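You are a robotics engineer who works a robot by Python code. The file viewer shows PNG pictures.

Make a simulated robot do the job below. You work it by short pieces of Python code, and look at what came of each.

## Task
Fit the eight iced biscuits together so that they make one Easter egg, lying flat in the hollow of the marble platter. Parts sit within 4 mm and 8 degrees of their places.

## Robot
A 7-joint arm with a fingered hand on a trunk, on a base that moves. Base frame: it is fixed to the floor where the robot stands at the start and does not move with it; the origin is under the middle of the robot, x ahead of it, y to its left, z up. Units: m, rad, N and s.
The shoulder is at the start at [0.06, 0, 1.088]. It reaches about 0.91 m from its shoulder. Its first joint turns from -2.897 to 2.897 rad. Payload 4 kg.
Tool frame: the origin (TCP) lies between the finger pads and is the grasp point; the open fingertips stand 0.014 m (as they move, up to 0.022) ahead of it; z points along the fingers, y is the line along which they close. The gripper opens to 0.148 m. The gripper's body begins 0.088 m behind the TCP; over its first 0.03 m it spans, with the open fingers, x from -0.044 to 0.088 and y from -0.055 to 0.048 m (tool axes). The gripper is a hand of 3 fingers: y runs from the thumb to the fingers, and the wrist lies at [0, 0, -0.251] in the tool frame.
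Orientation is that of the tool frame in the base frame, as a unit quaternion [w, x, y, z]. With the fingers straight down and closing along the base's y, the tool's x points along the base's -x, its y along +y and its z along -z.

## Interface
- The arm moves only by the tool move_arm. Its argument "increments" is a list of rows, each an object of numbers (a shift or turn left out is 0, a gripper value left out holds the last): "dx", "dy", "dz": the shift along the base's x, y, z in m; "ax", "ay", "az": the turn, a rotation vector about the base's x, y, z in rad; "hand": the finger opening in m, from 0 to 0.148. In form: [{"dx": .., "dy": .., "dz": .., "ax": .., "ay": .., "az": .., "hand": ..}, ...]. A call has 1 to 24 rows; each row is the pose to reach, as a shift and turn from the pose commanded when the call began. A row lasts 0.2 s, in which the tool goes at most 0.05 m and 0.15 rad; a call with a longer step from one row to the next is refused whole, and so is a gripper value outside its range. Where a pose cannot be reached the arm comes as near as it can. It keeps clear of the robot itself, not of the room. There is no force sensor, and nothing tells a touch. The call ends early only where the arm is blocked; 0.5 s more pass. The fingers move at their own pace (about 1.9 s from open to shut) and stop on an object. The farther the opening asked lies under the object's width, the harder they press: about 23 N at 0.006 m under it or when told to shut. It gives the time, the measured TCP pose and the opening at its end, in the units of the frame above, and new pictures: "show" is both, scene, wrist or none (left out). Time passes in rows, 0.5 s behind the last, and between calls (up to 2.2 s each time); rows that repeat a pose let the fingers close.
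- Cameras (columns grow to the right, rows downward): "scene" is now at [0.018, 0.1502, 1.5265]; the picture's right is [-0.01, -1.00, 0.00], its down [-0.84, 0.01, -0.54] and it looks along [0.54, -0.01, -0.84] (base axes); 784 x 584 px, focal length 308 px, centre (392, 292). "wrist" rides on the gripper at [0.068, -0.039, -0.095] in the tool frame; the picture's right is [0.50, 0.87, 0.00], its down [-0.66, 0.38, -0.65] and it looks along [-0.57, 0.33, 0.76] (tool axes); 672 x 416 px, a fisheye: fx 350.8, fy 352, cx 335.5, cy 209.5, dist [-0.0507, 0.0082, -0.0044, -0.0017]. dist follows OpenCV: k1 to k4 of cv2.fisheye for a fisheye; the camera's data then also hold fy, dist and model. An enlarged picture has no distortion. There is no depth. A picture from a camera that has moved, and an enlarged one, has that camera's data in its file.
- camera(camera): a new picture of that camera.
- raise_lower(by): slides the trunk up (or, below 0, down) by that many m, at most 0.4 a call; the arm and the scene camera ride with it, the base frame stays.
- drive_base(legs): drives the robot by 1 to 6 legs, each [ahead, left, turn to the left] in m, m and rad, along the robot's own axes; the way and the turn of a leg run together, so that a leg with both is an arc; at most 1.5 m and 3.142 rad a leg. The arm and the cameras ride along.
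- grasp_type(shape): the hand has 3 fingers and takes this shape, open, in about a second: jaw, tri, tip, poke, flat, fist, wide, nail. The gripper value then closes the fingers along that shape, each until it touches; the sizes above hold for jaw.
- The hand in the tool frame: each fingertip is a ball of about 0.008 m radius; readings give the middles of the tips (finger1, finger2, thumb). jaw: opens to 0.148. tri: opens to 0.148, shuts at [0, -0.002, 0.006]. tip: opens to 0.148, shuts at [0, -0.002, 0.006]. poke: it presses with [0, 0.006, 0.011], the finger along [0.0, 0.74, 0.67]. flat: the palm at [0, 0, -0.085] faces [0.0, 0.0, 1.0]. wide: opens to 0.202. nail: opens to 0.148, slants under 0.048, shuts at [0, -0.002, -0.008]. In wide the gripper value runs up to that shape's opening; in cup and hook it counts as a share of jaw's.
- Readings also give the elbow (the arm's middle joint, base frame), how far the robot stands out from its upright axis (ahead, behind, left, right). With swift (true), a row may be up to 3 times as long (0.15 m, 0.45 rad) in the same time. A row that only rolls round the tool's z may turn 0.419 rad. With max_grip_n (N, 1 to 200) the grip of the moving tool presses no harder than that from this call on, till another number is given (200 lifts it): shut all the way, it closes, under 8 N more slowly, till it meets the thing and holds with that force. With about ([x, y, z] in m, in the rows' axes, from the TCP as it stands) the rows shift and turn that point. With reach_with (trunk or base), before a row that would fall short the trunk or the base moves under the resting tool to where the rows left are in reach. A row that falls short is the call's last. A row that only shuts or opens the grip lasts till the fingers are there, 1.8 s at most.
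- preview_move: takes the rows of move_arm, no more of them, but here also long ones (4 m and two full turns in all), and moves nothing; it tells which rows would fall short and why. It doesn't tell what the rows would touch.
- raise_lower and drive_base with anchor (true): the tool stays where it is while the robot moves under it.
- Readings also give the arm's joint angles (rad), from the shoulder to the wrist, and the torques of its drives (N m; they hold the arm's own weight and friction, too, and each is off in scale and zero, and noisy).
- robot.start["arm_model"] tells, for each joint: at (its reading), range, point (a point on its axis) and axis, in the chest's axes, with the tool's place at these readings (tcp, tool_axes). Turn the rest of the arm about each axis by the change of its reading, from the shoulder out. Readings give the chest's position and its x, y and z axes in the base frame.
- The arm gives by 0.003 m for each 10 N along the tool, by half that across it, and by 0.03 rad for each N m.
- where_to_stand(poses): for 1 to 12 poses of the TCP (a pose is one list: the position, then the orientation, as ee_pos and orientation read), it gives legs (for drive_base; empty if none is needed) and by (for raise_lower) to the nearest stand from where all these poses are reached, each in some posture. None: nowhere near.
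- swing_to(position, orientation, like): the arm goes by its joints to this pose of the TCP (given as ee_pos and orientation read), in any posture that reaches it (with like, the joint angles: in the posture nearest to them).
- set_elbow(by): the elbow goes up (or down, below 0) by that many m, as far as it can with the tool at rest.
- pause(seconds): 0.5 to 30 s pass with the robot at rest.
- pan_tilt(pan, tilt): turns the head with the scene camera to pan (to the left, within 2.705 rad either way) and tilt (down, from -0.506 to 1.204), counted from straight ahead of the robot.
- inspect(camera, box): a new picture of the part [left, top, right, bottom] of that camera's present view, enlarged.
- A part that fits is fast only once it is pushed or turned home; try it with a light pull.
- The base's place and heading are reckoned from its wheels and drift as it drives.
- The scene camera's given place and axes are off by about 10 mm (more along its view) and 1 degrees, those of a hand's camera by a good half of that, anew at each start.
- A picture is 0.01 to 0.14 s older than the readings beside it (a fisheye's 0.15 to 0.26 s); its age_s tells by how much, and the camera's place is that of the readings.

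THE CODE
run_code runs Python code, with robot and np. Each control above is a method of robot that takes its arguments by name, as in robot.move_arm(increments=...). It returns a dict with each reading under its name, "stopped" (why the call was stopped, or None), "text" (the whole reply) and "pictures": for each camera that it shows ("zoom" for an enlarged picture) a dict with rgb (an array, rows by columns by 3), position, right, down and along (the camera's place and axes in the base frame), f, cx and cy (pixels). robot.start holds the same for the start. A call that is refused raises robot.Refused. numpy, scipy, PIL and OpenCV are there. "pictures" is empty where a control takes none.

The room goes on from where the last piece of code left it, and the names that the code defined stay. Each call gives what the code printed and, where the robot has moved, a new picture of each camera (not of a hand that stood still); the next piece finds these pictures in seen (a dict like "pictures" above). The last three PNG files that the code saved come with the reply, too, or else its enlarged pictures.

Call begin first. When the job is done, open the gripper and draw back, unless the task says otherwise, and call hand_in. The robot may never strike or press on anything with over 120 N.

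Request:
begin()

```text
The code runs in /workdir/runs/start0.
t: 0.0
ee_pos: [0.244, -0.2329, 1.1872]
orientation: [0.0, 0.0, 1.0, 0.0]
grip_width: 0.148
shape: jaw
fingertips: [[0.0715, 0.0407, 0.0057], [-0.0705, 0.0412, 0.0055], [0.0003, -0.0821, 0.0057]]
joint angles: [-0.536, -0.506, -0.965, 1.836, -0.41, 1.607, -1.951]
joint torques: [-0.02, 3.46, 2.8, -5.75, 0.02, 0.03, -0.01]
elbow: [-0.05, -0.1012, 1.3928]
trunk travel left (down, up): [-0.523, 0.067]
robot x, y, heading: [-0.001, 0.0001, -0.0]
stands out: [0.327, 0.285, 0.329, 0.324]
chest position: [-0.0003, -0.0002, 1.0885]
chest axes: [[1.0, 0.0, 0.0], [0.0, 1.0, 0.0], [0.0, 0.0, 1.0]]
head pan, tilt: [-0.009, 0.997]
at 0 s; pictures: scene, wrist
```

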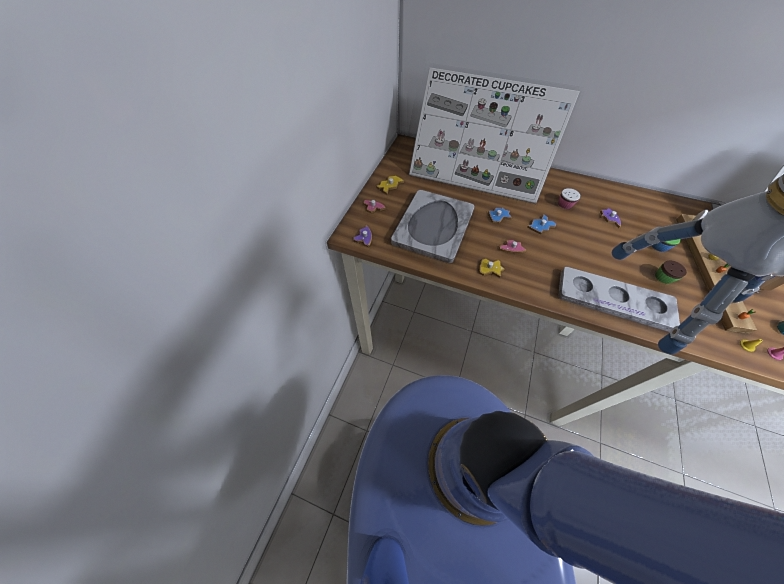

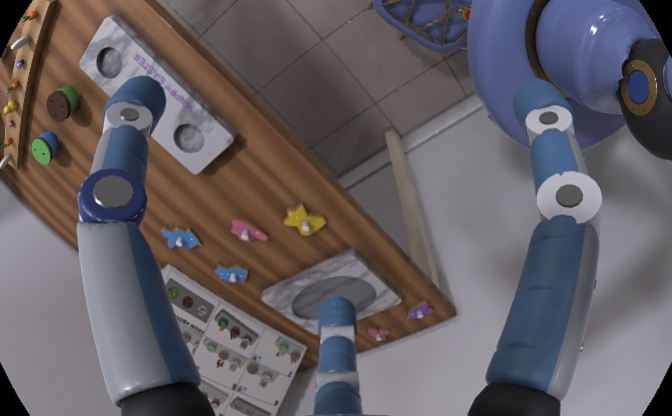

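```python
import time
from PIL import Image
print(robot.start['text'])
print(robot.start['arm_model'])
for k,v in robot.start['pictures'].items():
    print(k,{a:b for a,b in v.items() if a!='rgb'})
r=robot.inspect(camera='scene',box=[340,160,500,280]); print(r['text']); Z1=r['pictures']['zoom']
print({a:b for a,b in Z1.items() if a!='rgb'}, Z1['rgb'].shape)
r=robot.inspect(camera='scene',box=[470,175,630,295]); Z2=r['pictures']['zoom']
```

```text
t: 0.0
ee_pos: [0.244, -0.2329, 1.1872]
orientation: [0.0, 0.0, 1.0, 0.0]
grip_width: 0.148
shape: jaw
fingertips: [[0.0715, 0.0407, 0.0057], [-0.0705, 0.0412, 0.0055], [0.0003, -0.0821, 0.0057]]
joint angles: [-0.536, -0.506, -0.965, 1.836, -0.41, 1.607, -1.951]
joint torques: [-0.02, 3.46, 2.8, -5.75, 0.02, 0.03, -0.01]
elbow: [-0.05, -0.1012, 1.3928]
trunk travel left (down, up): [-0.523, 0.067]
robot x, y, heading: [-0.001, 0.0001, -0.0]
stands out: [0.327, 0.285, 0.329, 0.324]
chest position: [-0.0003, -0.0002, 1.0885]
chest axes: [[1.0, 0.0, 0.0], [0.0, 1.0, 0.0], [0.0, 0.0, 1.0]]
head pan, tilt: [-0.009, 0.997]
{'at': [-0.53582, -0.50545, -0.96482, 1.83644, -0.40963, 1.60727, -1.95163], 'range': [[-2.86234, 2.86234], [-1.46608, 2.05949], [-2.56563, 2.56563], [0.03491, 2.56563], [-2.86234, 2.86234], [-2.00713, 2.00713], [-3.00197, 3.00197]], 'point': [[0.06, 0.0, -0.1617], [0.0601, 0.0, 0.0002], [0.018, -0.025, 0.0886], [-0.0491, -0.0997, 0.3048], [0.0404, -0.1512, 0.342], [0.2444, -0.233, 0.35], [0.2444, -0.233, 0.28]], 'axis': [[0.0, 0.0, -1.0], [-0.5105, 0.8599, 0.0], [-0.4163, -0.2472, 0.875], [0.3278, 0.8569, 0.398], [0.9276, -0.3717, 0.0363], [0.3719, 0.9283, 0.0], [-0.0001, 0.0, -1.0]], 'slides': [False, False, False, False, False, False, False], 'tcp': [0.2443, -0.233, 0.0993], 'tool_axes': [[-1.0, 0.0002, 0.0001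], [0.0002, 1.0, 0.0], [-0.0001, 0.0, -1.0]]}
scene {'position': array([0.018 , 0.1502, 1.5265]), 'right': array([-0.0092, -1.    ,  0.    ]), 'down': array([-0.8396,  0.0077, -0.5432]), 'along': array([ 0.5432, -0.005 , -0.8396]), 'f': 308.5, 'cx': 392.0, 'cy': 292.0, 'age_s': 0.023}
wrist {'position': array([ 0.1766, -0.2713,  1.2826]), 'right': array([-4.994e-01,  8.663e-01, -2.000e-04]), 'down': array([0.6554, 0.3778, 0.654 ]), 'along': array([ 0.5667,  0.3264, -0.7565]), 'f': 350.8, 'cx': 335.5, 'cy': 209.5, 'fy': 352.0, 'dist': array([-0.0507,  0.0082, -0.0044, -0.0017]), 'model': 'fisheye', 'age_s': 0.229}
4.87 times; it has an f, cx and cy of its own
{'position': array([0.018 , 0.1502, 1.5265]), 'right': array([-0.0092, -1.    ,  0.    ]), 'down': array([-0.8396,  0.0077, -0.5432]), 'along': array([ 0.5432, -0.005 , -0.8396]), 'f': 1501.5, 'cx': 255.7, 'cy': 642.4, 'age_s': 0.023} (584, 784, 3)
at 0 s; pictures: 002_zoom.png, 003_zoom.png
```

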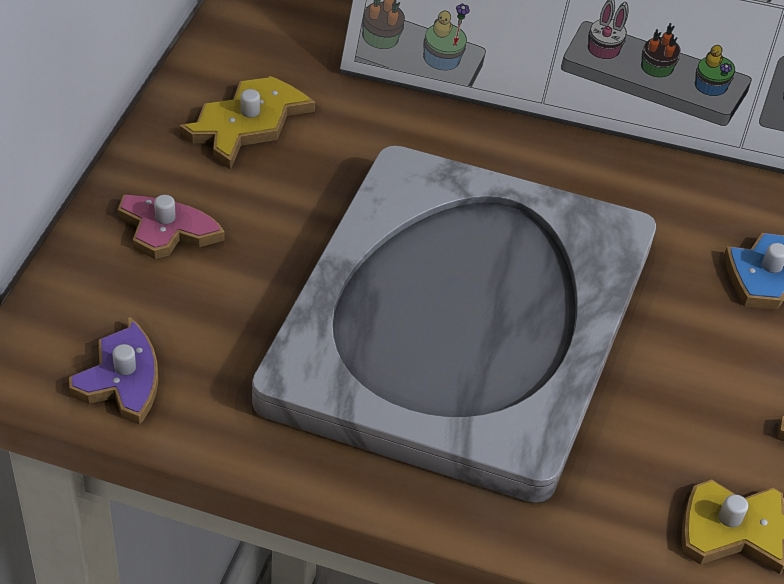

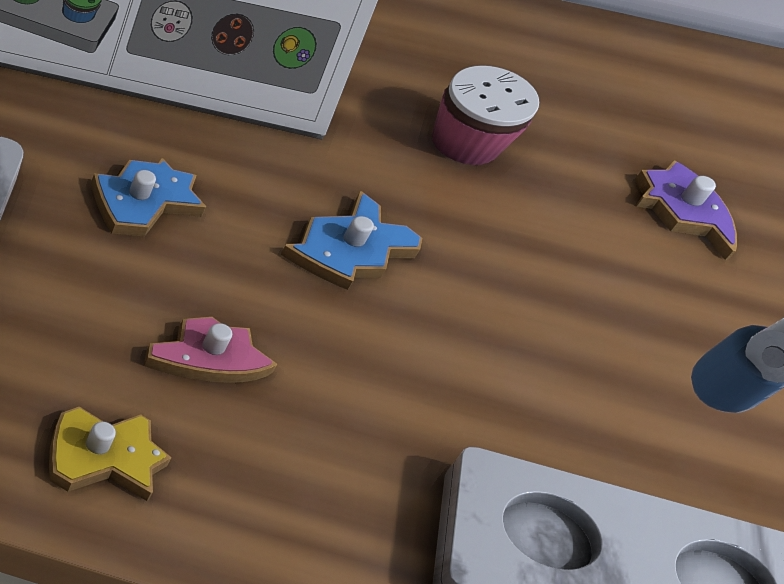

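```python
import cv2, pickle, os
from scipy.spatial.transform import Rotation as Rot
from scipy.optimize import least_squares
np.set_printoptions(precision=4,suppress=True,linewidth=160)
def camR(c): 
    M=np.array([c['right'],c['down'],c['along']]).T
    u,s,vt=np.linalg.svd(M); return u@vt
def rays(c,px):
    px=np.atleast_2d(np.array(px,float))
    if c.get('model')=='fisheye':
        K=np.array([[c['f'],0,c['cx']],[0,c['fy'],c['cy']],[0,0,1]])
        n=cv2.fisheye.undistortPoints(px.reshape(-1,1,2),K,np.array(c['dist'])).reshape(-1,2)
    else:
        n=(px-[c['cx'],c['cy']])/[c['f'],c.get('fy',c['f'])]
    d=np.c_[n,np.ones(len(n))]@camR(c).T
    return d/np.linalg.norm(d,axis=1)[:,None]
def proj(c,P):
    P=np.atleast_2d(P); q=(P-c['position'])@camR(c)
    if c.get('model')=='fisheye':
        r=np.hypot(q[:,0],q[:,1]); th=np.arctan2(r,q[:,2]); k=c['dist']
        td=th*(1+k[0]*th**2+k[1]*th**4+k[2]*th**6+k[3]*th**8); s=td/np.maximum(r,1e-12)
        return np.c_[c['f']*q[:,0]*s+c['cx'],c['fy']*q[:,1]*s+c['cy']]
    return np.c_[c['f']*q[:,0]/q[:,2]+c['cx'],c.get('fy',c['f'])*q[:,1]/q[:,2]+c['cy']]
def onz(c,px,z):
    d=rays(c,px); return c['position']+d*((z-c['position'][2])/d[:,2])[:,None]
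def tri(obs):
    A=np.zeros((3,3));b=np.zeros(3)
    for c,p in obs:
        d=rays(c,p)[0];M=np.eye(3)-np.outer(d,d);A+=M;b+=M@c['position']
    X=np.linalg.solve(A,b)
    return X,[float(np.linalg.norm(np.cross(X-c['position'],rays(c,p)[0]))) for c,p in obs]
S0=robot.start['pictures']['scene'];W0=robot.start['pictures']['wrist']
pts={'Y1':((Z2,(102,431)),(W0,(306,228))),'P1':((Z2,(219,332)),(W0,(249,236))),'B1':((Z2,(144,178)),(W0,(232,278))),'B2':((Z2,(361,224)),(W0,(178,243))),'V1':((Z1,(124,353)),(W0,(420,315))),'P2':((Z1,(164,202)),(W0,(378,338)))}
for k,v in pts.items(): print(k,tri(v))
print(robot.start.keys())
print(os.listdir('.'))
```

```text
Y1 (array([ 0.5318, -0.1185,  0.8772]), [0.004608660204674192, 0.004608660204674231])
P1 (array([ 0.5935, -0.1943,  0.8842]), [0.001966017787769364, 0.0019660177877693576])
B1 (array([ 0.7317, -0.1825,  0.8745]), [0.0034135169430559425, 0.0034135169430560943])
B2 (array([ 0.6866, -0.3044,  0.8785]), [0.0037037343045628274, 0.003703734304562846])
V1 (array([0.6504, 0.2219, 0.8749]), [0.004845746360584465, 0.004845746360584232])
P2 (array([0.784 , 0.2012, 0.873 ]), [0.0047401899914176525, 0.0047401899914176005])
dict_keys(['stopped', 'text', 't', 'ee_pos', 'orientation', 'grip_width', 'shape', 'fingertips', 'joint angles', 'joint torques', 'elbow', 'trunk travel left (down, up)', 'robot x, y, heading', 'stands out', 'chest position', 'chest axes', 'head pan, tilt', 'pictures', 'arm_model'])
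['now.json', '.link', '.new', '.mark', '.shown', 'printed.txt', 'pics']
at 0 s; pictures: none, as the robot has not moved
```

```python
def ortho(c,z,x0,x1,y0,y1,res):
    # picture: up = +x, right = -y
    xs=np.arange(x1,x0,-res); ys=np.arange(y1,y0,-res)
    X,Y=np.meshgrid(xs,ys,indexing='ij')
    P=np.c_[X.ravel(),Y.ravel(),np.full(X.size,z)]
    uv=proj(c,P).astype(np.float32).reshape(X.shape+(2,))
    return cv2.remap(c['rgb'],uv[...,0],uv[...,1],cv2.INTER_CUBIC)
def save(n,a): Image.fromarray(np.ascontiguousarray(a)).save(n)
o=ortho(S0,0.855,0.2,1.2,-0.9,0.5,0.0015)
for x in np.arange(0.2,1.21,0.1):
    i=int((1.2-x)/0.0015); cv2.line(o,(0,i),(15,i),(255,0,0),1); cv2.putText(o,'%.1f'%x,(18,i+4),0,0.4,(255,0,0))
for y in np.arange(-0.9,0.51,0.1):
    j=int((0.5-y)/0.0015); cv2.line(o,(j,0),(j,15),(255,0,0),1); cv2.putText(o,'%.1f'%y,(j-10,28),0,0.4,(255,0,0))
save('o.png',o)
r=robot.pan_tilt(pan=-1.1,tilt=0.95); save('a.png',r['pictures']['scene']['rgb'])
r=robot.pan_tilt(pan=1.6,tilt=1.1); save('b.png',r['pictures']['scene']['rgb'])
r=robot.pan_tilt(pan=-0.2,tilt=0.85)
```

```text
at 7 s; pictures: scene, wrist, o.png, a.png, b.png
```

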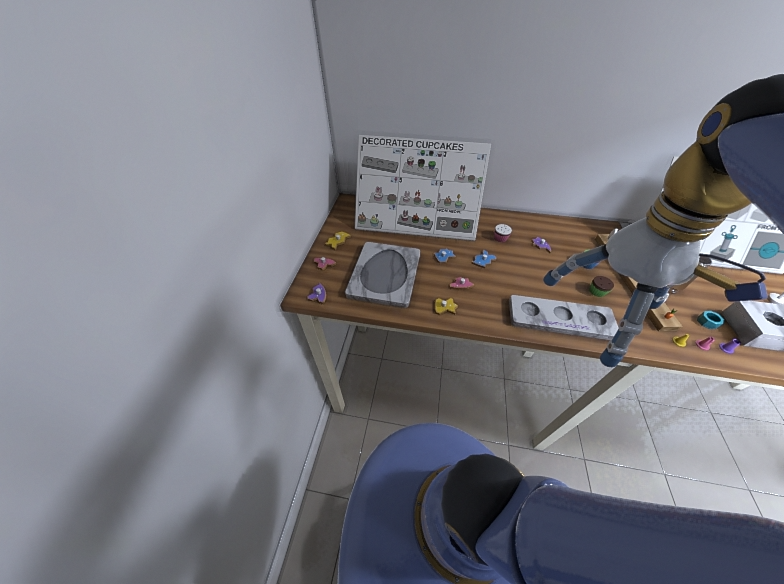

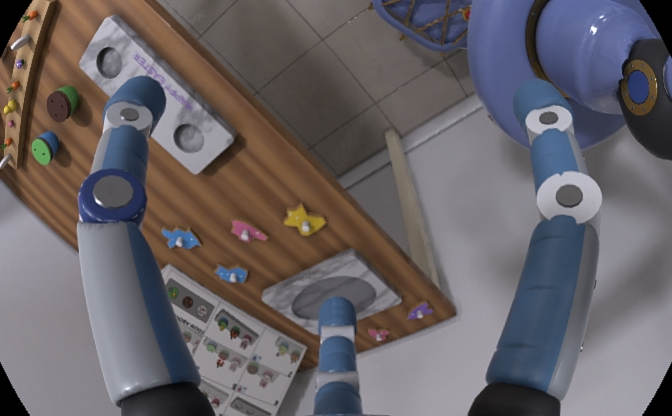

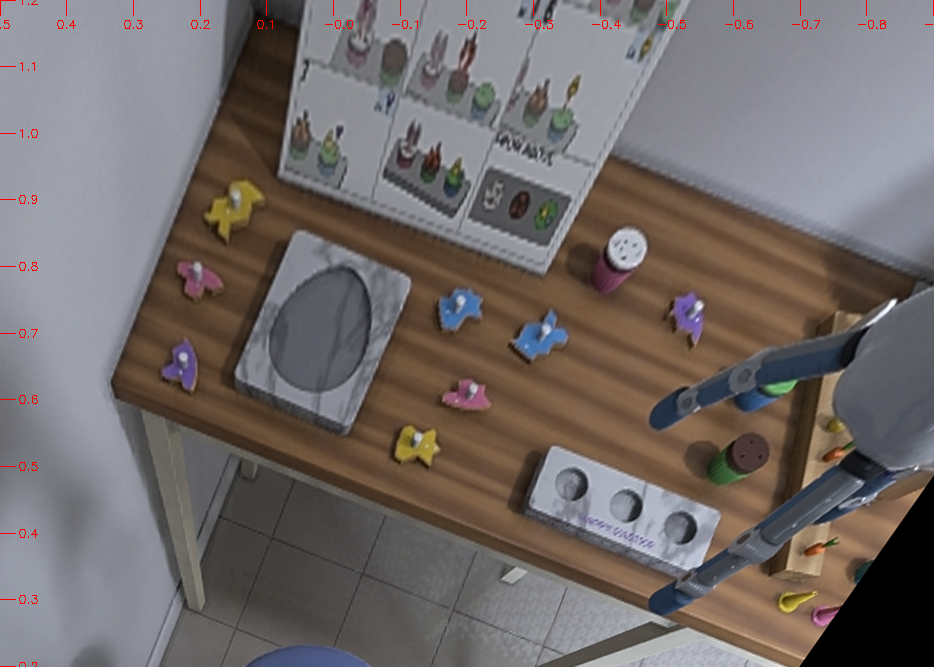

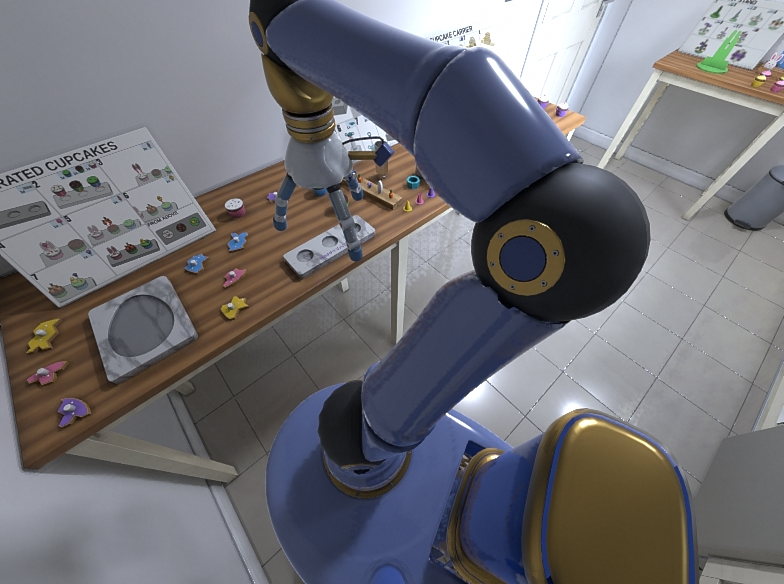

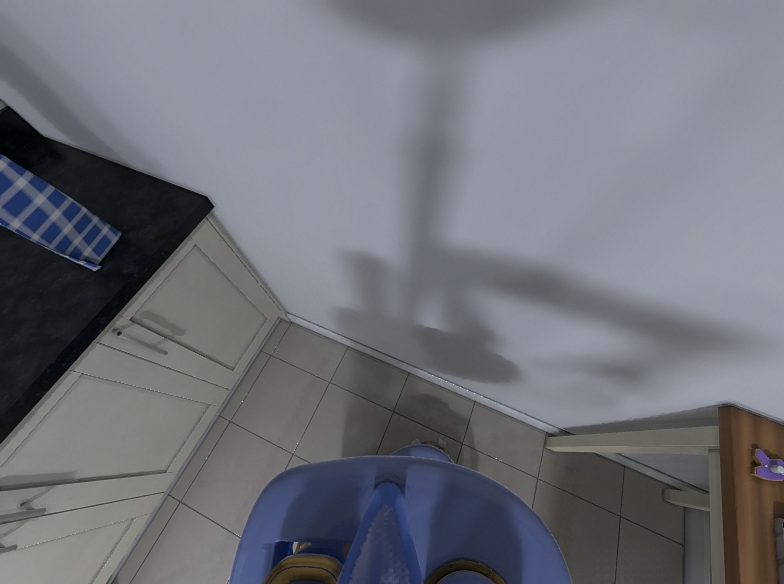

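```python
print('skirting',onz(S0,[(360,349),(250,583)],0.0), onz(S0,[(355,345),(240,580)],0.08))
print('table corners',onz(S0,[(327,243),(399,135),(783,378),(719,203)],0.855))
print('board',onz(S0,[(409,175),(535,202)],0.855))
for z in (0.3,0.55,0.8,0.93): print(z,onz(S0,[(440,376),(365,440),(349,520),(520,420)],z)[:,:2].round(3).tolist())
print(tri([(S0,(435,470)),(W0,(535,10))]))
def Rdown(yaw):  # yaw 0: tool x along -x, y along +y
    return Rot.from_rotvec([0,0,yaw])*Rot.from_rotvec([0,np.pi,0])
def quat(R): q=R.as_quat(); return [q[3],q[0],q[1],q[2]]
def Rq(q): return Rot.from_quat([q[1],q[2],q[3],q[0]])
K0={'Y1':(0.532,-0.119),'P1':(0.594,-0.194),'B1':(0.732,-0.183),'B2':(0.687,-0.304),'V1':(0.65,0.222),'P2':(0.784,0.201)}
K0['Y2']=tuple(onz(Z1,(251,96),0.877)[0,:2]);K0['V2']=tuple(onz(Z2,(704,184),0.877)[0,:2])
print(K0)
for names in (list(K0),['Y2','P2','V1'],['V2']):
  for yaw in (-0.37,):
    print(names,robot.where_to_stand(poses=[[K0[n][0],K0[n][1],0.87]+quat(Rdown(yaw)) for n in names])['text'])
```

```text
skirting [[ 0.6497  0.3128  0.    ]
 [-0.2581  0.6725  0.    ]] [[ 0.6383  0.3305  0.08  ]
 [-0.2356  0.6818  0.08  ]]
table corners [[ 0.6228  0.3325  0.855 ]
 [ 1.1749  0.1125  0.855 ]
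 [ 0.2196 -0.7105  0.855 ]
 [ 0.7807 -0.8992  0.855 ]]
board [[ 0.9306  0.0834  0.855 ]
 [ 0.7908 -0.3139  0.855 ]]
0.3 [[0.407, -0.047], [0.175, 0.246], [-0.057, 0.289], [0.238, -0.33]]
0.55 [[0.328, -0.007], [0.143, 0.227], [-0.042, 0.26], [0.193, -0.232]]
0.8 [[0.248, 0.034], [0.111, 0.207], [-0.027, 0.232], [0.148, -0.134]]
0.93 [[0.207, 0.054], [0.095, 0.197], [-0.019, 0.218], [0.125, -0.083]]
(array([0.0451, 0.047 , 0.7242]), [0.014154745418575974, 0.014154745418575953])
{'Y1': (0.532, -0.119), 'P1': (0.594, -0.194), 'B1': (0.732, -0.183), 'B2': (0.687, -0.304), 'V1': (0.65, 0.222), 'P2': (0.784, 0.201), 'Y2': (np.float64(0.8767370352835605), np.float64(0.14547005254941192)), 'V2': (np.float64(0.7156352312656524), np.float64(-0.524028895236824))}
['Y1', 'P1', 'B1', 'B2', 'V1', 'P2', 'Y2', 'V2'] legs: [[0.525, -0.075, 0.0]]
by: -0.3
['Y2', 'P2', 'V1'] legs: [[0.3, 0.075, 0.0], [0.0, 0.0, -0.262]]
by: 0.0
['V2'] legs: [[0.3, -0.225, 0.0]]
by: -0.2
at 7 s; pictures: scene, wrist
```

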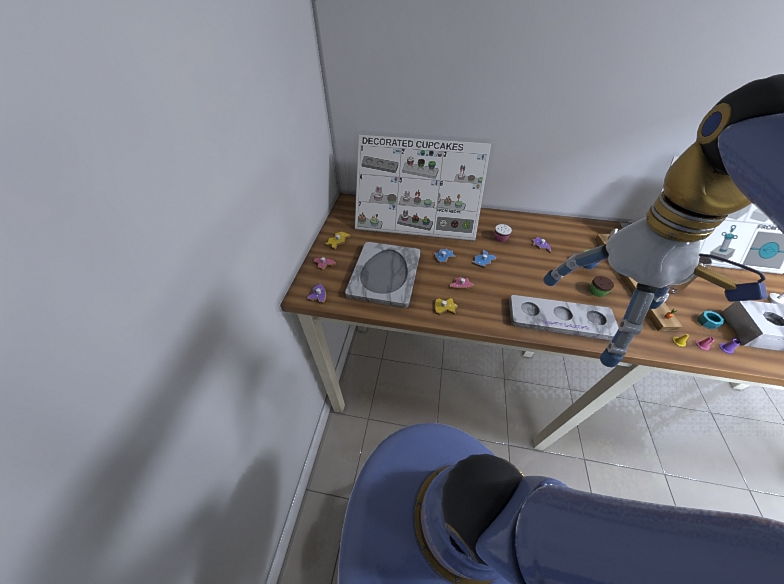

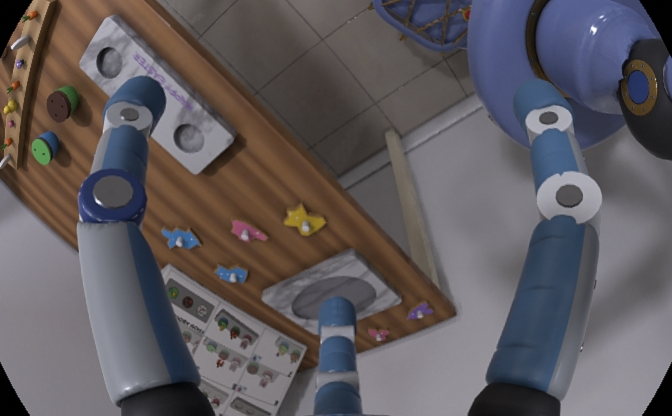

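```python
ST={'r':robot.start}
LOG=[]
def upd(r):
    if 'ee_pos' in r: ST['r']=r
    if r.get('stopped'): print('STOPPED',r['stopped'])
    return r
def pose():
    r=ST['r']; return np.array(r['ee_pos']),Rq(r['orientation'])
def rows_to(dp,rv,hand=None,step=0.04,astep=0.13,hold=0):
    n=int(max(1,np.ceil(np.linalg.norm(dp)/step),np.ceil(np.linalg.norm(rv)/astep)))
    rows=[]
    for i in list(range(1,n+1))+[n]*hold:
        s=i/n; d=dict(dx=float(dp[0]*s),dy=float(dp[1]*s),dz=float(dp[2]*s),ax=float(rv[0]*s),ay=float(rv[1]*s),az=float(rv[2]*s))
        if hand is not None: d['hand']=float(hand)
        rows.append(d)
    return rows
def rel(dp=(0,0,0),rv=(0,0,0),hand=None,step=0.04,astep=0.13,hold=0,**kw):
    dp=np.array(dp,float);rv=np.array(rv,float)
    n=max(1,np.ceil(np.linalg.norm(dp)/step),np.ceil(np.linalg.norm(rv)/astep))
    m=int(np.ceil(n/(23-hold)))
    for k in range(m):
        r=upd(robot.move_arm(increments=rows_to(dp/m,rv/m,hand,step,astep,hold if k==m-1 else 0),**kw))
        if r.get('stopped'): break
    return r
def status():
    r=ST['r']; print({k:r[k] for k in ['t','ee_pos','orientation','grip_width','joint angles','elbow','robot x, y, heading','stands out','chest position']})
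r=rel(dp=(0.0,0.05,0),rv=(0,0,0.9))
r=rel(rv=(0.0,0.45,0),show='both'); print(r['text'])
Wb=r['pictures']['wrist']
```

```text
t: 9.8
ee_pos: [0.2447, -0.1846, 1.186]
orientation: [-0.2, -0.427, 0.877, 0.098]
grip_width: 0.148
shape: jaw
fingertips: [[0.0715, 0.0407, 0.0057], [-0.0705, 0.0412, 0.0055], [0.0003, -0.0821, 0.0057]]
joint angles: [-1.073, -0.386, -1.285, 1.768, -0.442, 1.937, -2.646]
joint torques: [0.46, 4.04, 2.76, -5.22, -0.12, 0.41, 0.01]
elbow: [0.0342, -0.12, 1.4041]
joints allow a turn about the tool's z of: [5.934, -0.524]
trunk travel left (down, up): [-0.523, 0.067]
robot x, y, heading: [-0.001, 0.0001, -0.0]
stands out: [0.409, 0.285, 0.323, 0.292]
chest position: [-0.0005, -0.0003, 1.0885]
chest axes: [[1.0, 0.0, 0.0003], [0.0, 1.0, 0.0001], [-0.0003, -0.0001, 1.0]]
head pan, tilt: [-0.201, 0.852]
at 10 s; pictures: scene, wrist
```

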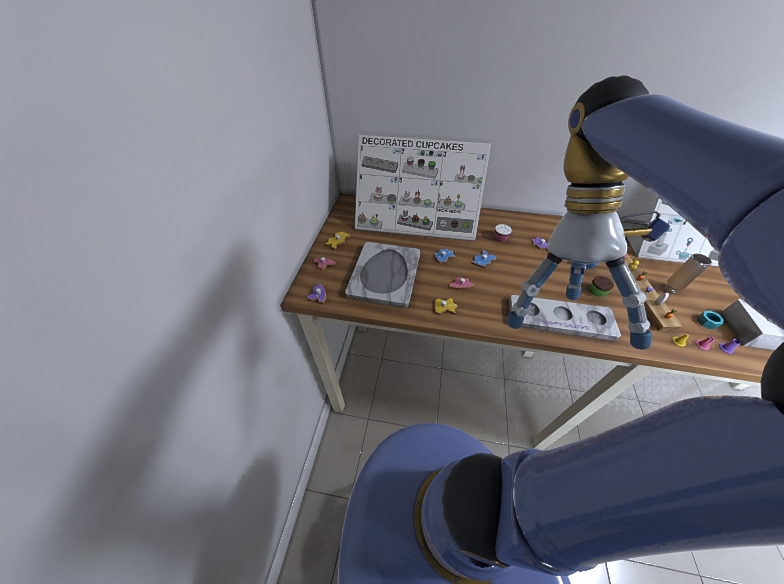

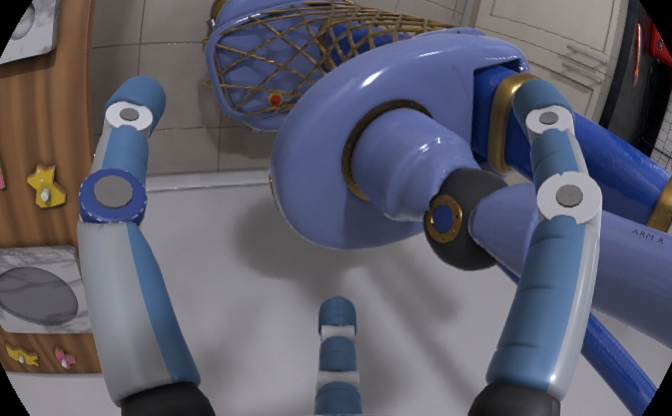

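```python
Sb=seen['scene']
print(tri([(Sb,(440,424)),(Wb,(272,185))]))
print(tri([(S0,(440,376)),(Wb,(272,185))]))
# collar ring
for z in (0.84,0.88,0.92): print(z,onz(Wb,[(272,185),(290,225),(330,248),(290,115),(340,68),(400,45),(344,160)],z)[:,:2].round(3).tolist())
for z in (0.84,0.88,0.92): print(z,onz(Sb,[(440,424),(390,440),(355,480),(340,550),(490,440),(417,520)],z)[:,:2].round(3).tolist())
for z in (0.1,0.2,0.3): print('base',z,onz(Wb,[(205,45),(212,95),(235,125),(275,132),(215,10)],z)[:,:2].round(3).tolist())
r=robot.inspect(camera='wrist',box=[170,0,560,260])
```

```text
(array([ 0.2195, -0.0019,  0.8903]), [0.006485638148483241, 0.006485638148483211])
(array([0.2263, 0.0373, 0.8452]), [0.008394853213893789, 0.008394853213893692])
0.84 [[0.219, 0.036], [0.21, 0.124], [0.151, 0.215], [0.166, -0.063], [0.081, -0.109], [-0.023, -0.123], [0.097, 0.042]]
0.88 [[0.224, 0.009], [0.216, 0.088], [0.163, 0.172], [0.176, -0.081], [0.099, -0.123], [0.004, -0.135], [0.113, 0.014]]
0.92 [[0.229, -0.019], [0.222, 0.053], [0.174, 0.128], [0.186, -0.099], [0.117, -0.137], [0.032, -0.148], [0.13, -0.014]]
0.84 [[0.228, -0.015], [0.218, 0.099], [0.159, 0.18], [0.06, 0.219], [0.175, -0.109], [0.074, 0.077]]
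0.88 [[0.216, -0.007], [0.207, 0.101], [0.152, 0.178], [0.058, 0.214], [0.167, -0.095], [0.071, 0.08]]
0.92 [[0.205, 0.002], [0.196, 0.103], [0.144, 0.175], [0.056, 0.209], [0.158, -0.081], [0.068, 0.083]]
base 0.1 [[0.209, -0.085], [0.234, 0.094], [0.188, 0.234], [0.052, 0.319], [0.149, -0.192]]
base 0.2 [[0.215, -0.1], [0.238, 0.064], [0.196, 0.192], [0.071, 0.27], [0.159, -0.198]]
base 0.3 [[0.22, -0.115], [0.241, 0.034], [0.203, 0.15], [0.09, 0.22], [0.17, -0.203]]
at 10 s; pictures: 015_zoom.png
```

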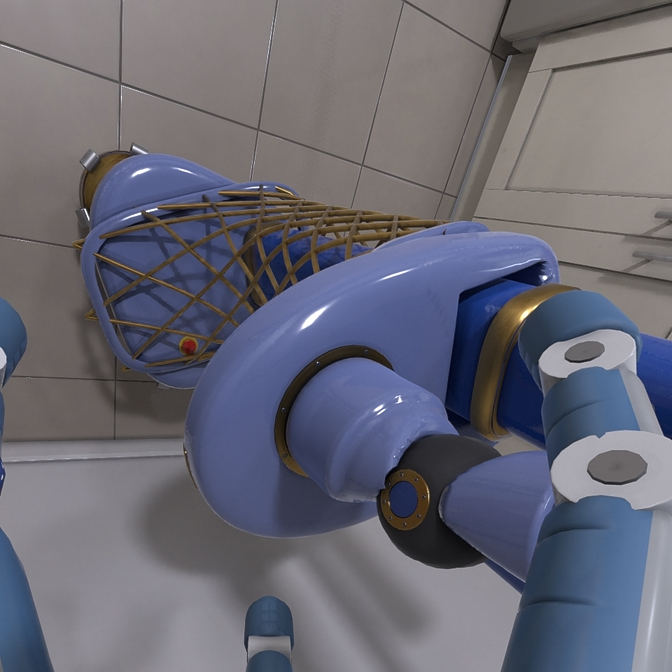

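```python
AM=robot.start['arm_model']
def fk(q,all=False):
    R=np.eye(3);t=np.zeros(3);pts=[]
    for i in range(7):
        a=np.array(AM['axis'][i]);a=a/np.linalg.norm(a);p=np.array(AM['point'][i])
        pts.append(R@p+t)
        Ri=Rot.from_rotvec(a*(q[i]-AM['at'][i])).as_matrix()
        t=R@(p-Ri@p)+t;R=R@Ri
    P=R@np.array(AM['tcp'])+t; M=R@np.array(AM['tool_axes']).T
    return (P,M,pts) if all else (P,M)
print(fk(ST['r']['joint angles'])[0]+ST['r']['chest position'])
for e in (0.035,0.2,0.3,0.4,0.5,0.6,0.8,1.0):
    q=list(AM['at']);q[3]=e
    P,M,pts=fk(q,True);print(e,np.linalg.norm(pts[5]-pts[1]))
def goto(p=None,R=None,hand=None,**kw):
    p0,R0=pose()
    dp=np.zeros(3) if p is None else np.array(p)-p0
    rv=np.zeros(3) if R is None else (R*R0.inv()).as_rotvec()
    return rel(dp,rv,hand,**kw)
r=goto((0.32,-0.1,1.15),Rdown(0));status()
for d in (0.62,0.66,0.68,0.70,0.72,0.74):
    p0,_=pose(); dp=np.array([d,0,0.87])-p0
    print(d,robot.preview_move(increments=[dict(dx=dp[0],dy=dp[1],dz=dp[2])])['text'])
```

```text
[ 0.2443 -0.1844  1.1875]
0.035 0.6612518600987857
0.2 0.6640657225715431
0.3 0.663573423274977
0.4 0.66142318265035
0.5 0.6576203815172046
0.6 0.6521745363109872
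0.8 0.6364123066148032
1.0 0.614294193924253
{'t': 11.8, 'ee_pos': [0.3212, -0.0986, 1.1532], 'orientation': [-0.002, 0.005, 1.0, -0.001], 'grip_width': 0.148, 'joint angles': [-0.661, -0.377, -0.757, 1.984, -0.26, 1.447, -1.585], 'elbow': [-0.0033, -0.082, 1.4105], 'robot x, y, heading': [-0.001, 0.0001, -0.0], 'stands out': [0.404, 0.285, 0.323, 0.261], 'chest position': [-0.0002, -0.0003, 1.0885]}
0.62 every row is in reach
fingertips at the last pose, as now bent (base frame): [[0.548, 0.042, 0.862], [0.69, 0.041, 0.862], [0.618, -0.082, 0.862]]
0.66 every row is in reach
fingertips at the last pose, as now bent (base frame): [[0.588, 0.042, 0.862], [0.73, 0.041, 0.862], [0.658, -0.082, 0.862]]
0.68 every row is in reach
fingertips at the last pose, as now bent (base frame): [[0.608, 0.042, 0.862], [0.75, 0.041, 0.862], [0.678, -0.082, 0.862]]
0.7 every row is in reach
fingertips at the last pose, as now bent (base frame): [[0.628, 0.042, 0.862], [0.77, 0.041, 0.862], [0.698, -0.082, 0.862]]
0.72 every row is in reach
fingertips at the last pose, as now bent (base frame): [[0.648, 0.042, 0.862], [0.79, 0.041, 0.862], [0.718, -0.082, 0.862]]
0.74 would fall short: row 1 (row 1: the arm is stretched; short by 0.02 m and 0.0 rad; no clear posture reaches the last pose from here; it does with the base 0.1 m ahead and 0.0 to the left; it does with the tool turned by [0.0, -0.262, 0.0] rad about the base axes; with reach_with the robot looks for a place from which the rows are in reach)
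fingertips at the last pose, as now bent (base frame): [[0.668, 0.042, 0.862], [0.81, 0.041, 0.862], [0.738, -0.082, 0.862]]
at 12 s; pictures: scene, wrist
```

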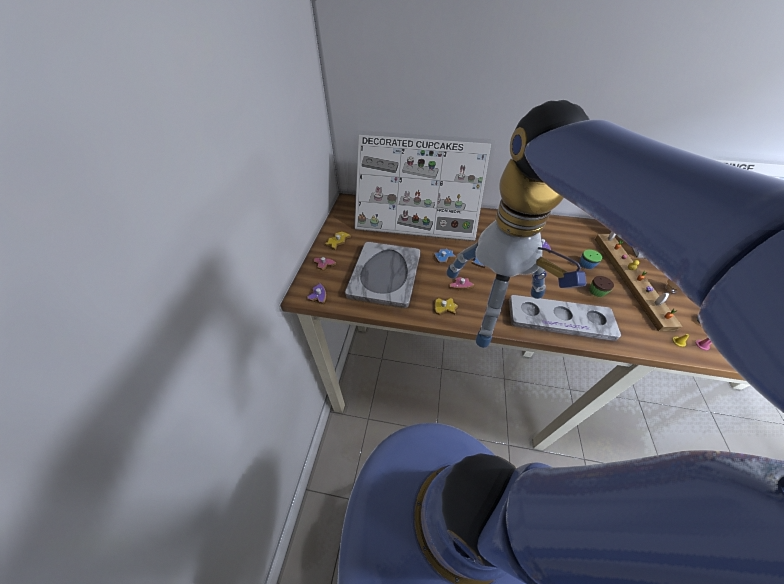

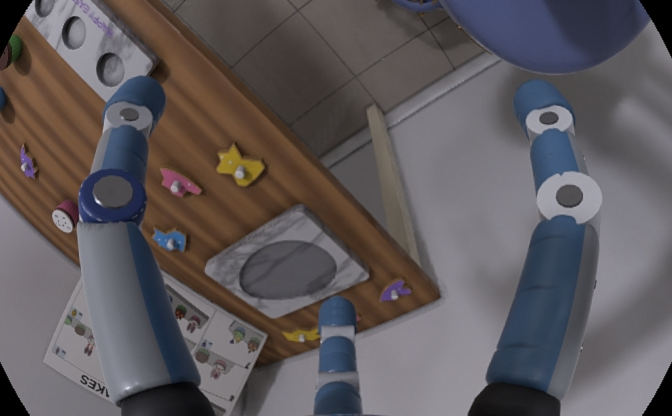

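```python
r=goto((0.33,-0.15,1.15),Rdown(0))
r=upd(robot.drive_base(legs=[[0,0,-0.379],[0.12,0.10,0]]));print(r['text'])
r=upd(robot.pan_tilt(pan=0.15,tilt=1.0))
U=np.array([np.cos(-0.379),np.sin(-0.379),0]);V=np.array([-U[1],U[0],0])
def uv(P): P=np.atleast_2d(P); return np.c_[P[:,:2]@U[:2],P[:,:2]@V[:2]]
def xyz(u,v,z): return U*u+V*v+np.array([0,0,z])
```

```text
t: 15.5
ee_pos: [0.4016, -0.2036, 1.1506]
orientation: [0.0, 0.179, 0.984, 0.001]
grip_width: 0.148
shape: jaw
fingertips: [[0.0715, 0.0407, 0.0057], [-0.0705, 0.0412, 0.0055], [0.0003, -0.0821, 0.0057]]
joint angles: [-0.67, -0.328, -0.932, 1.922, -0.262, 1.424, -1.772]
joint torques: [0.12, 0.43, 1.75, -6.35, -0.04, 0.08, 0.0]
elbow: [0.1298, -0.0242, 1.414]
trunk travel left (down, up): [-0.523, 0.067]
robot x, y, heading: [0.149, 0.0508, -0.364]
stands out: [0.41, 0.307, 0.324, 0.307]
chest position: [0.1498, 0.0527, 1.0874]
chest axes: [[0.9345, -0.3559, -0.0004], [0.3559, 0.9345, -0.0004], [0.0005, 0.0002, 1.0]]
head pan, tilt: [-0.201, 0.852]
at 17 s; pictures: scene, wrist
```

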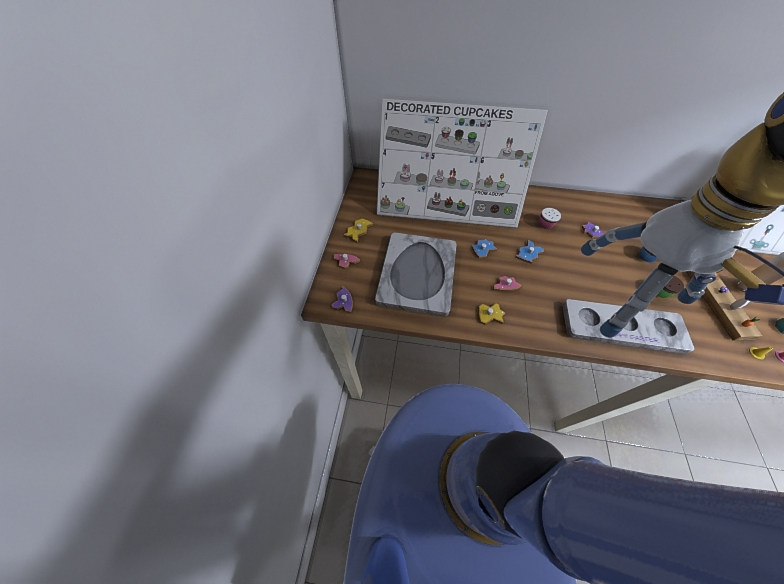

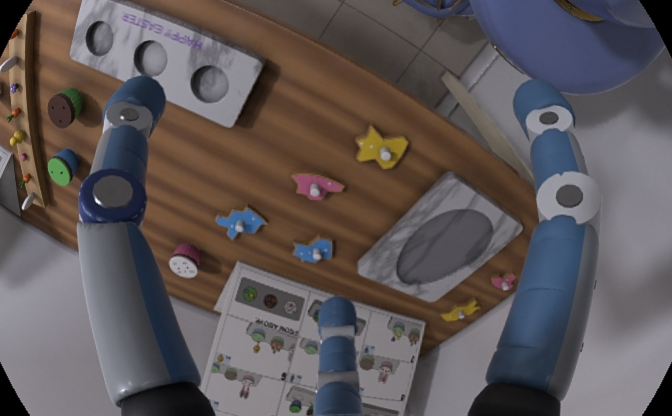

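```python
S1=seen['scene'];W1=seen['wrist']
print('edge',uv(onz(S1,[(302,317),(450,342),(600,365),(355,168)],0.855)))
print('shelf',uv(onz(S1,[(455,384),(420,392),(385,430)],0.87)))
print('edge w',uv(onz(W1,[(240,2),(350,60),(450,123),(520,190)],0.855)))
print('shelf w',uv(onz(W1,[(473,10),(490,45),(520,72)],0.87)))
print('base',uv(ST['r']['chest position']))
print(uv(np.array(list(K0.values()))))
print(uv(onz(S1,[(490,311),(511,282),(484,246),(531,249),(343,297),(344,259),(359,226),(596,227)],0.877)))
```

```text
edge [[ 0.4516  0.5433]
 [ 0.4446  0.1799]
 [ 0.4438 -0.1559]
 [ 1.047   0.5485]]
shelf [[0.343  0.1654]
 [0.3143 0.2367]
 [0.23   0.2961]]
edge w [[ 0.4659 -0.1511]
 [ 0.4688 -0.0076]
 [ 0.4679  0.1445]
 [ 0.4849  0.3221]]
shelf w [[0.3348 0.0677]
 [0.3544 0.1107]
 [0.3535 0.1659]]
base [[0.1178 0.103 ]]
[[ 0.5383  0.0863]
 [ 0.6236  0.0395]
 [ 0.7478  0.1008]
 [ 0.7507 -0.0282]
 [ 0.5217  0.4467]
 [ 0.654   0.4768]
 [ 0.7607  0.4595]
 [ 0.8587 -0.2221]]
[[ 0.5308  0.0928]
 [ 0.6256  0.0393]
 [ 0.737   0.1079]
 [ 0.7471 -0.0197]
 [ 0.5115  0.4519]
 [ 0.629   0.4791]
 [ 0.7552  0.4663]
 [ 0.8634 -0.2119]]
at 17 s; pictures: none, as the robot has not moved
```

```python
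r=upd(robot.drive_base(legs=[[0.06,0.035,0]]));status()
r=upd(robot.pan_tilt(pan=0.1,tilt=0.95))
S2=r['pictures']['scene']
print('base',uv(ST['r']['chest position']))
Kuv={'Y1':(0.531,0.093),'P1':(0.626,0.039),'B1':(0.737,0.108),'B2':(0.747,-0.02),'V1':(0.512,0.452),'P2':(0.629,0.479),'Y2':(0.755,0.466),'V2':(0.863,-0.212)}
def zoom_at(camera,c,P,w):
    px=proj(c,P)[0]; H,W=c['rgb'].shape[:2]; h=w*H/W if camera=='scene' else w
    x0=int(round(np.clip(px[0]-w/2,0,W-w)));y0=int(round(np.clip(px[1]-h/2,0,H-h)))
    return robot.inspect(camera=camera,box=[x0,y0,int(x0+w),int(y0+h)])['pictures']['zoom']
SZ={}
for k,(u,v) in Kuv.items(): SZ[k]=zoom_at('scene',S2,xyz(u,v,0.86),128)
SZ['H']=zoom_at('scene',S2,xyz(0.64,0.28,0.87),160)
def orthoUV(c,z,u0,v0,half,res,interp=cv2.INTER_CUBIC):
    # up=+u, right=-v ; centre pixel = (u0,v0)
    n=int(round(half/res)); a=(np.arange(-n,n+1))*res
    UU,VV=np.meshgrid(u0-a,v0-a,indexing='ij')
    P=UU.reshape(-1,1)*U+VV.reshape(-1,1)*V+[0,0,z]
    m=proj(c,P).astype(np.float32).reshape(UU.shape+(2,))
    return cv2.remap(c['rgb'],m[...,0],m[...,1],interp)
def tile(ims,nc):
    ims=list(ims)
    while len(ims)%nc: ims.append(np.zeros_like(ims[0]))
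    return np.vstack([np.hstack(ims[i:i+nc]) for i in range(0,len(ims),nc)])
def lab(im,t):
    im=np.ascontiguousarray(im); cv2.putText(im,t,(5,20),0,0.7,(255,255,255),2); return im
save('a.png',tile([lab(orthoUV(SZ[k],0.862,u,v,0.06,0.0003),k) for k,(u,v) in Kuv.items()],4))
save('b.png',orthoUV(SZ['H'],0.875,0.64,0.28,0.14,0.0003))
```

```text
{'t': 18.2, 'ee_pos': [0.4721, -0.1931, 1.1513], 'orientation': [0.0, 0.179, 0.984, 0.001], 'grip_width': 0.148, 'joint angles': [-0.67, -0.328, -0.932, 1.922, -0.262, 1.424, -1.772], 'elbow': [0.1963, -0.0138, 1.4142], 'robot x, y, heading': [0.2227, 0.0657, -0.359], 'stands out': [0.409, 0.333, 0.337, 0.313], 'chest position': [0.2197, 0.0633, 1.0877]}
base [[0.1806 0.1401]]
at 19 s; pictures: scene, wrist, a.png, b.png
```

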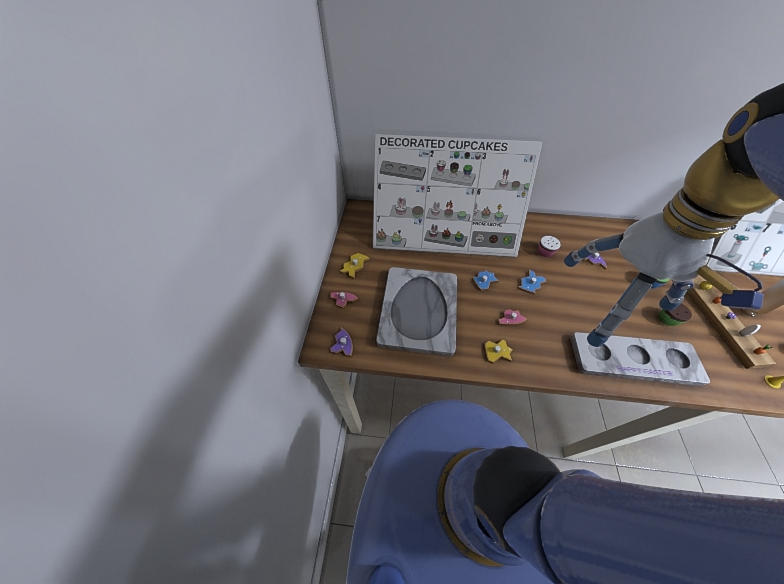

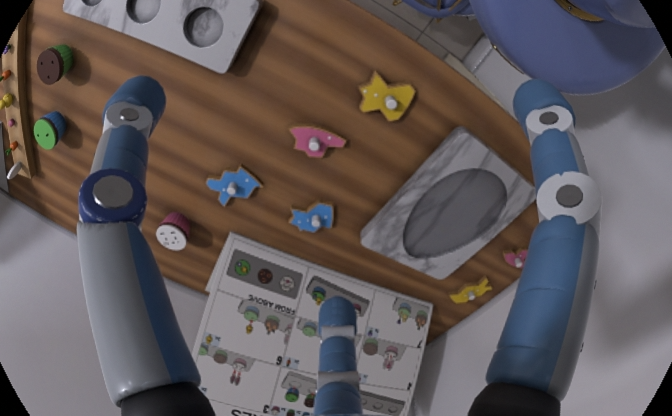

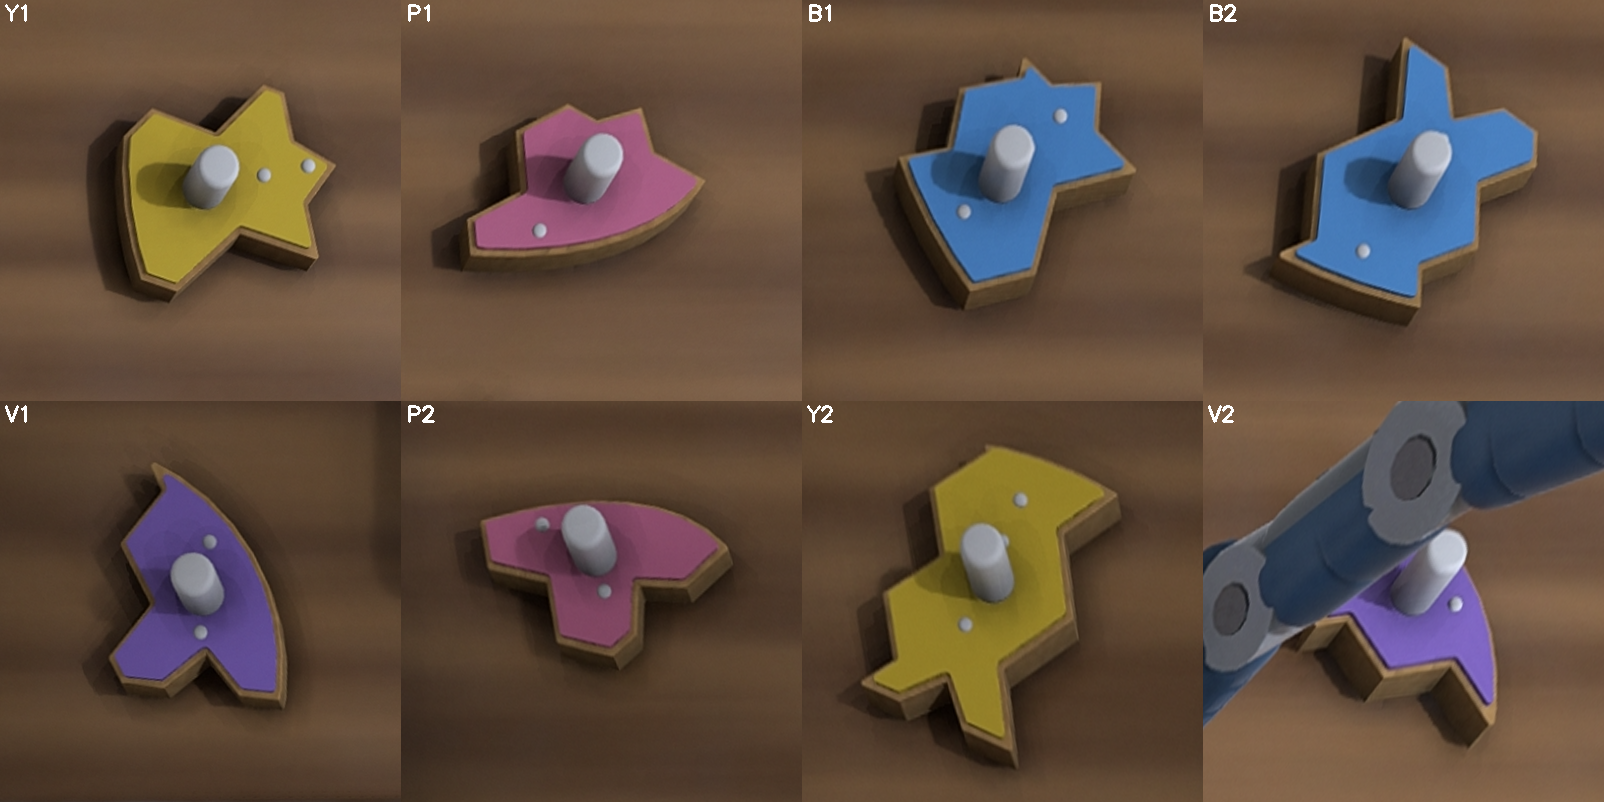

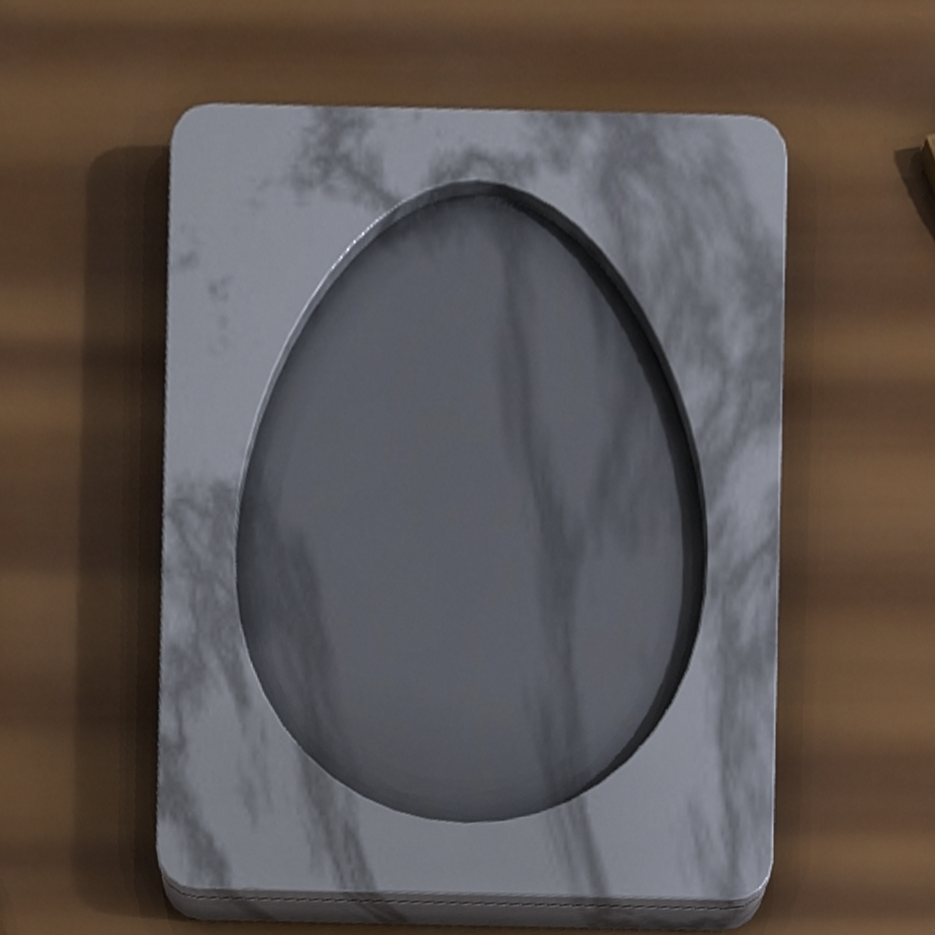

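```python
H0=-0.379
def Rd(y): return Rdown(H0+y)
r=goto(xyz(0.56,0.03,1.0),Rd(0),hold=1)
r=goto(xyz(0.56,0.03,0.96),Rd(0),hold=1)
r=robot.camera(camera='wrist');print(r['text']);c=r['pictures']['wrist'];status()
print({a:b for a,b in c.items() if a!='rgb'})
t=time.time()
z=zoom_at('wrist',c,xyz(0.626,0.039,0.865),200);print(time.time()-t)
print({a:b for a,b in z.items() if a!='rgb'})
z2=zoom_at('wrist',c,xyz(0.531,0.093,0.865),200)
```

```text
taken
{'t': 21.8, 'ee_pos': [0.5322, -0.1785, 0.9584], 'orientation': [0.001, 0.187, 0.982, -0.002], 'grip_width': 0.148, 'joint angles': [-0.593, 0.264, -1.031, 2.227, 0.314, 0.798, -2.204], 'elbow': [0.385, 0.0364, 1.4074], 'robot x, y, heading': [0.2224, 0.0657, -0.359], 'stands out': [0.461, 0.332, 0.335, 0.313], 'chest position': [0.2199, 0.0633, 1.0877]}
{'position': array([ 0.4556, -0.1886,  1.0516]), 'right': array([-0.1468,  0.9891, -0.0052]), 'down': array([0.7494, 0.1147, 0.6521]), 'along': array([ 0.6457,  0.0918, -0.7581]), 'f': 350.8, 'cx': 335.5, 'cy': 209.5, 'fy': 352.0, 'dist': array([-0.0507,  0.0082, -0.0044, -0.0017]), 'model': 'fisheye', 'age_s': 0.218}
1.2011520862579346
{'position': array([ 0.4556, -0.1886,  1.0516]), 'right': array([-0.1468,  0.9891, -0.0052]), 'down': array([0.7494, 0.1147, 0.6521]), 'along': array([ 0.6457,  0.0918, -0.7581]), 'f': 1063.0, 'cx': 476.7, 'cy': 430.8, 'age_s': 0.218}
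at 22 s; pictures: scene, wrist, 043_zoom.png, 044_zoom.png
```

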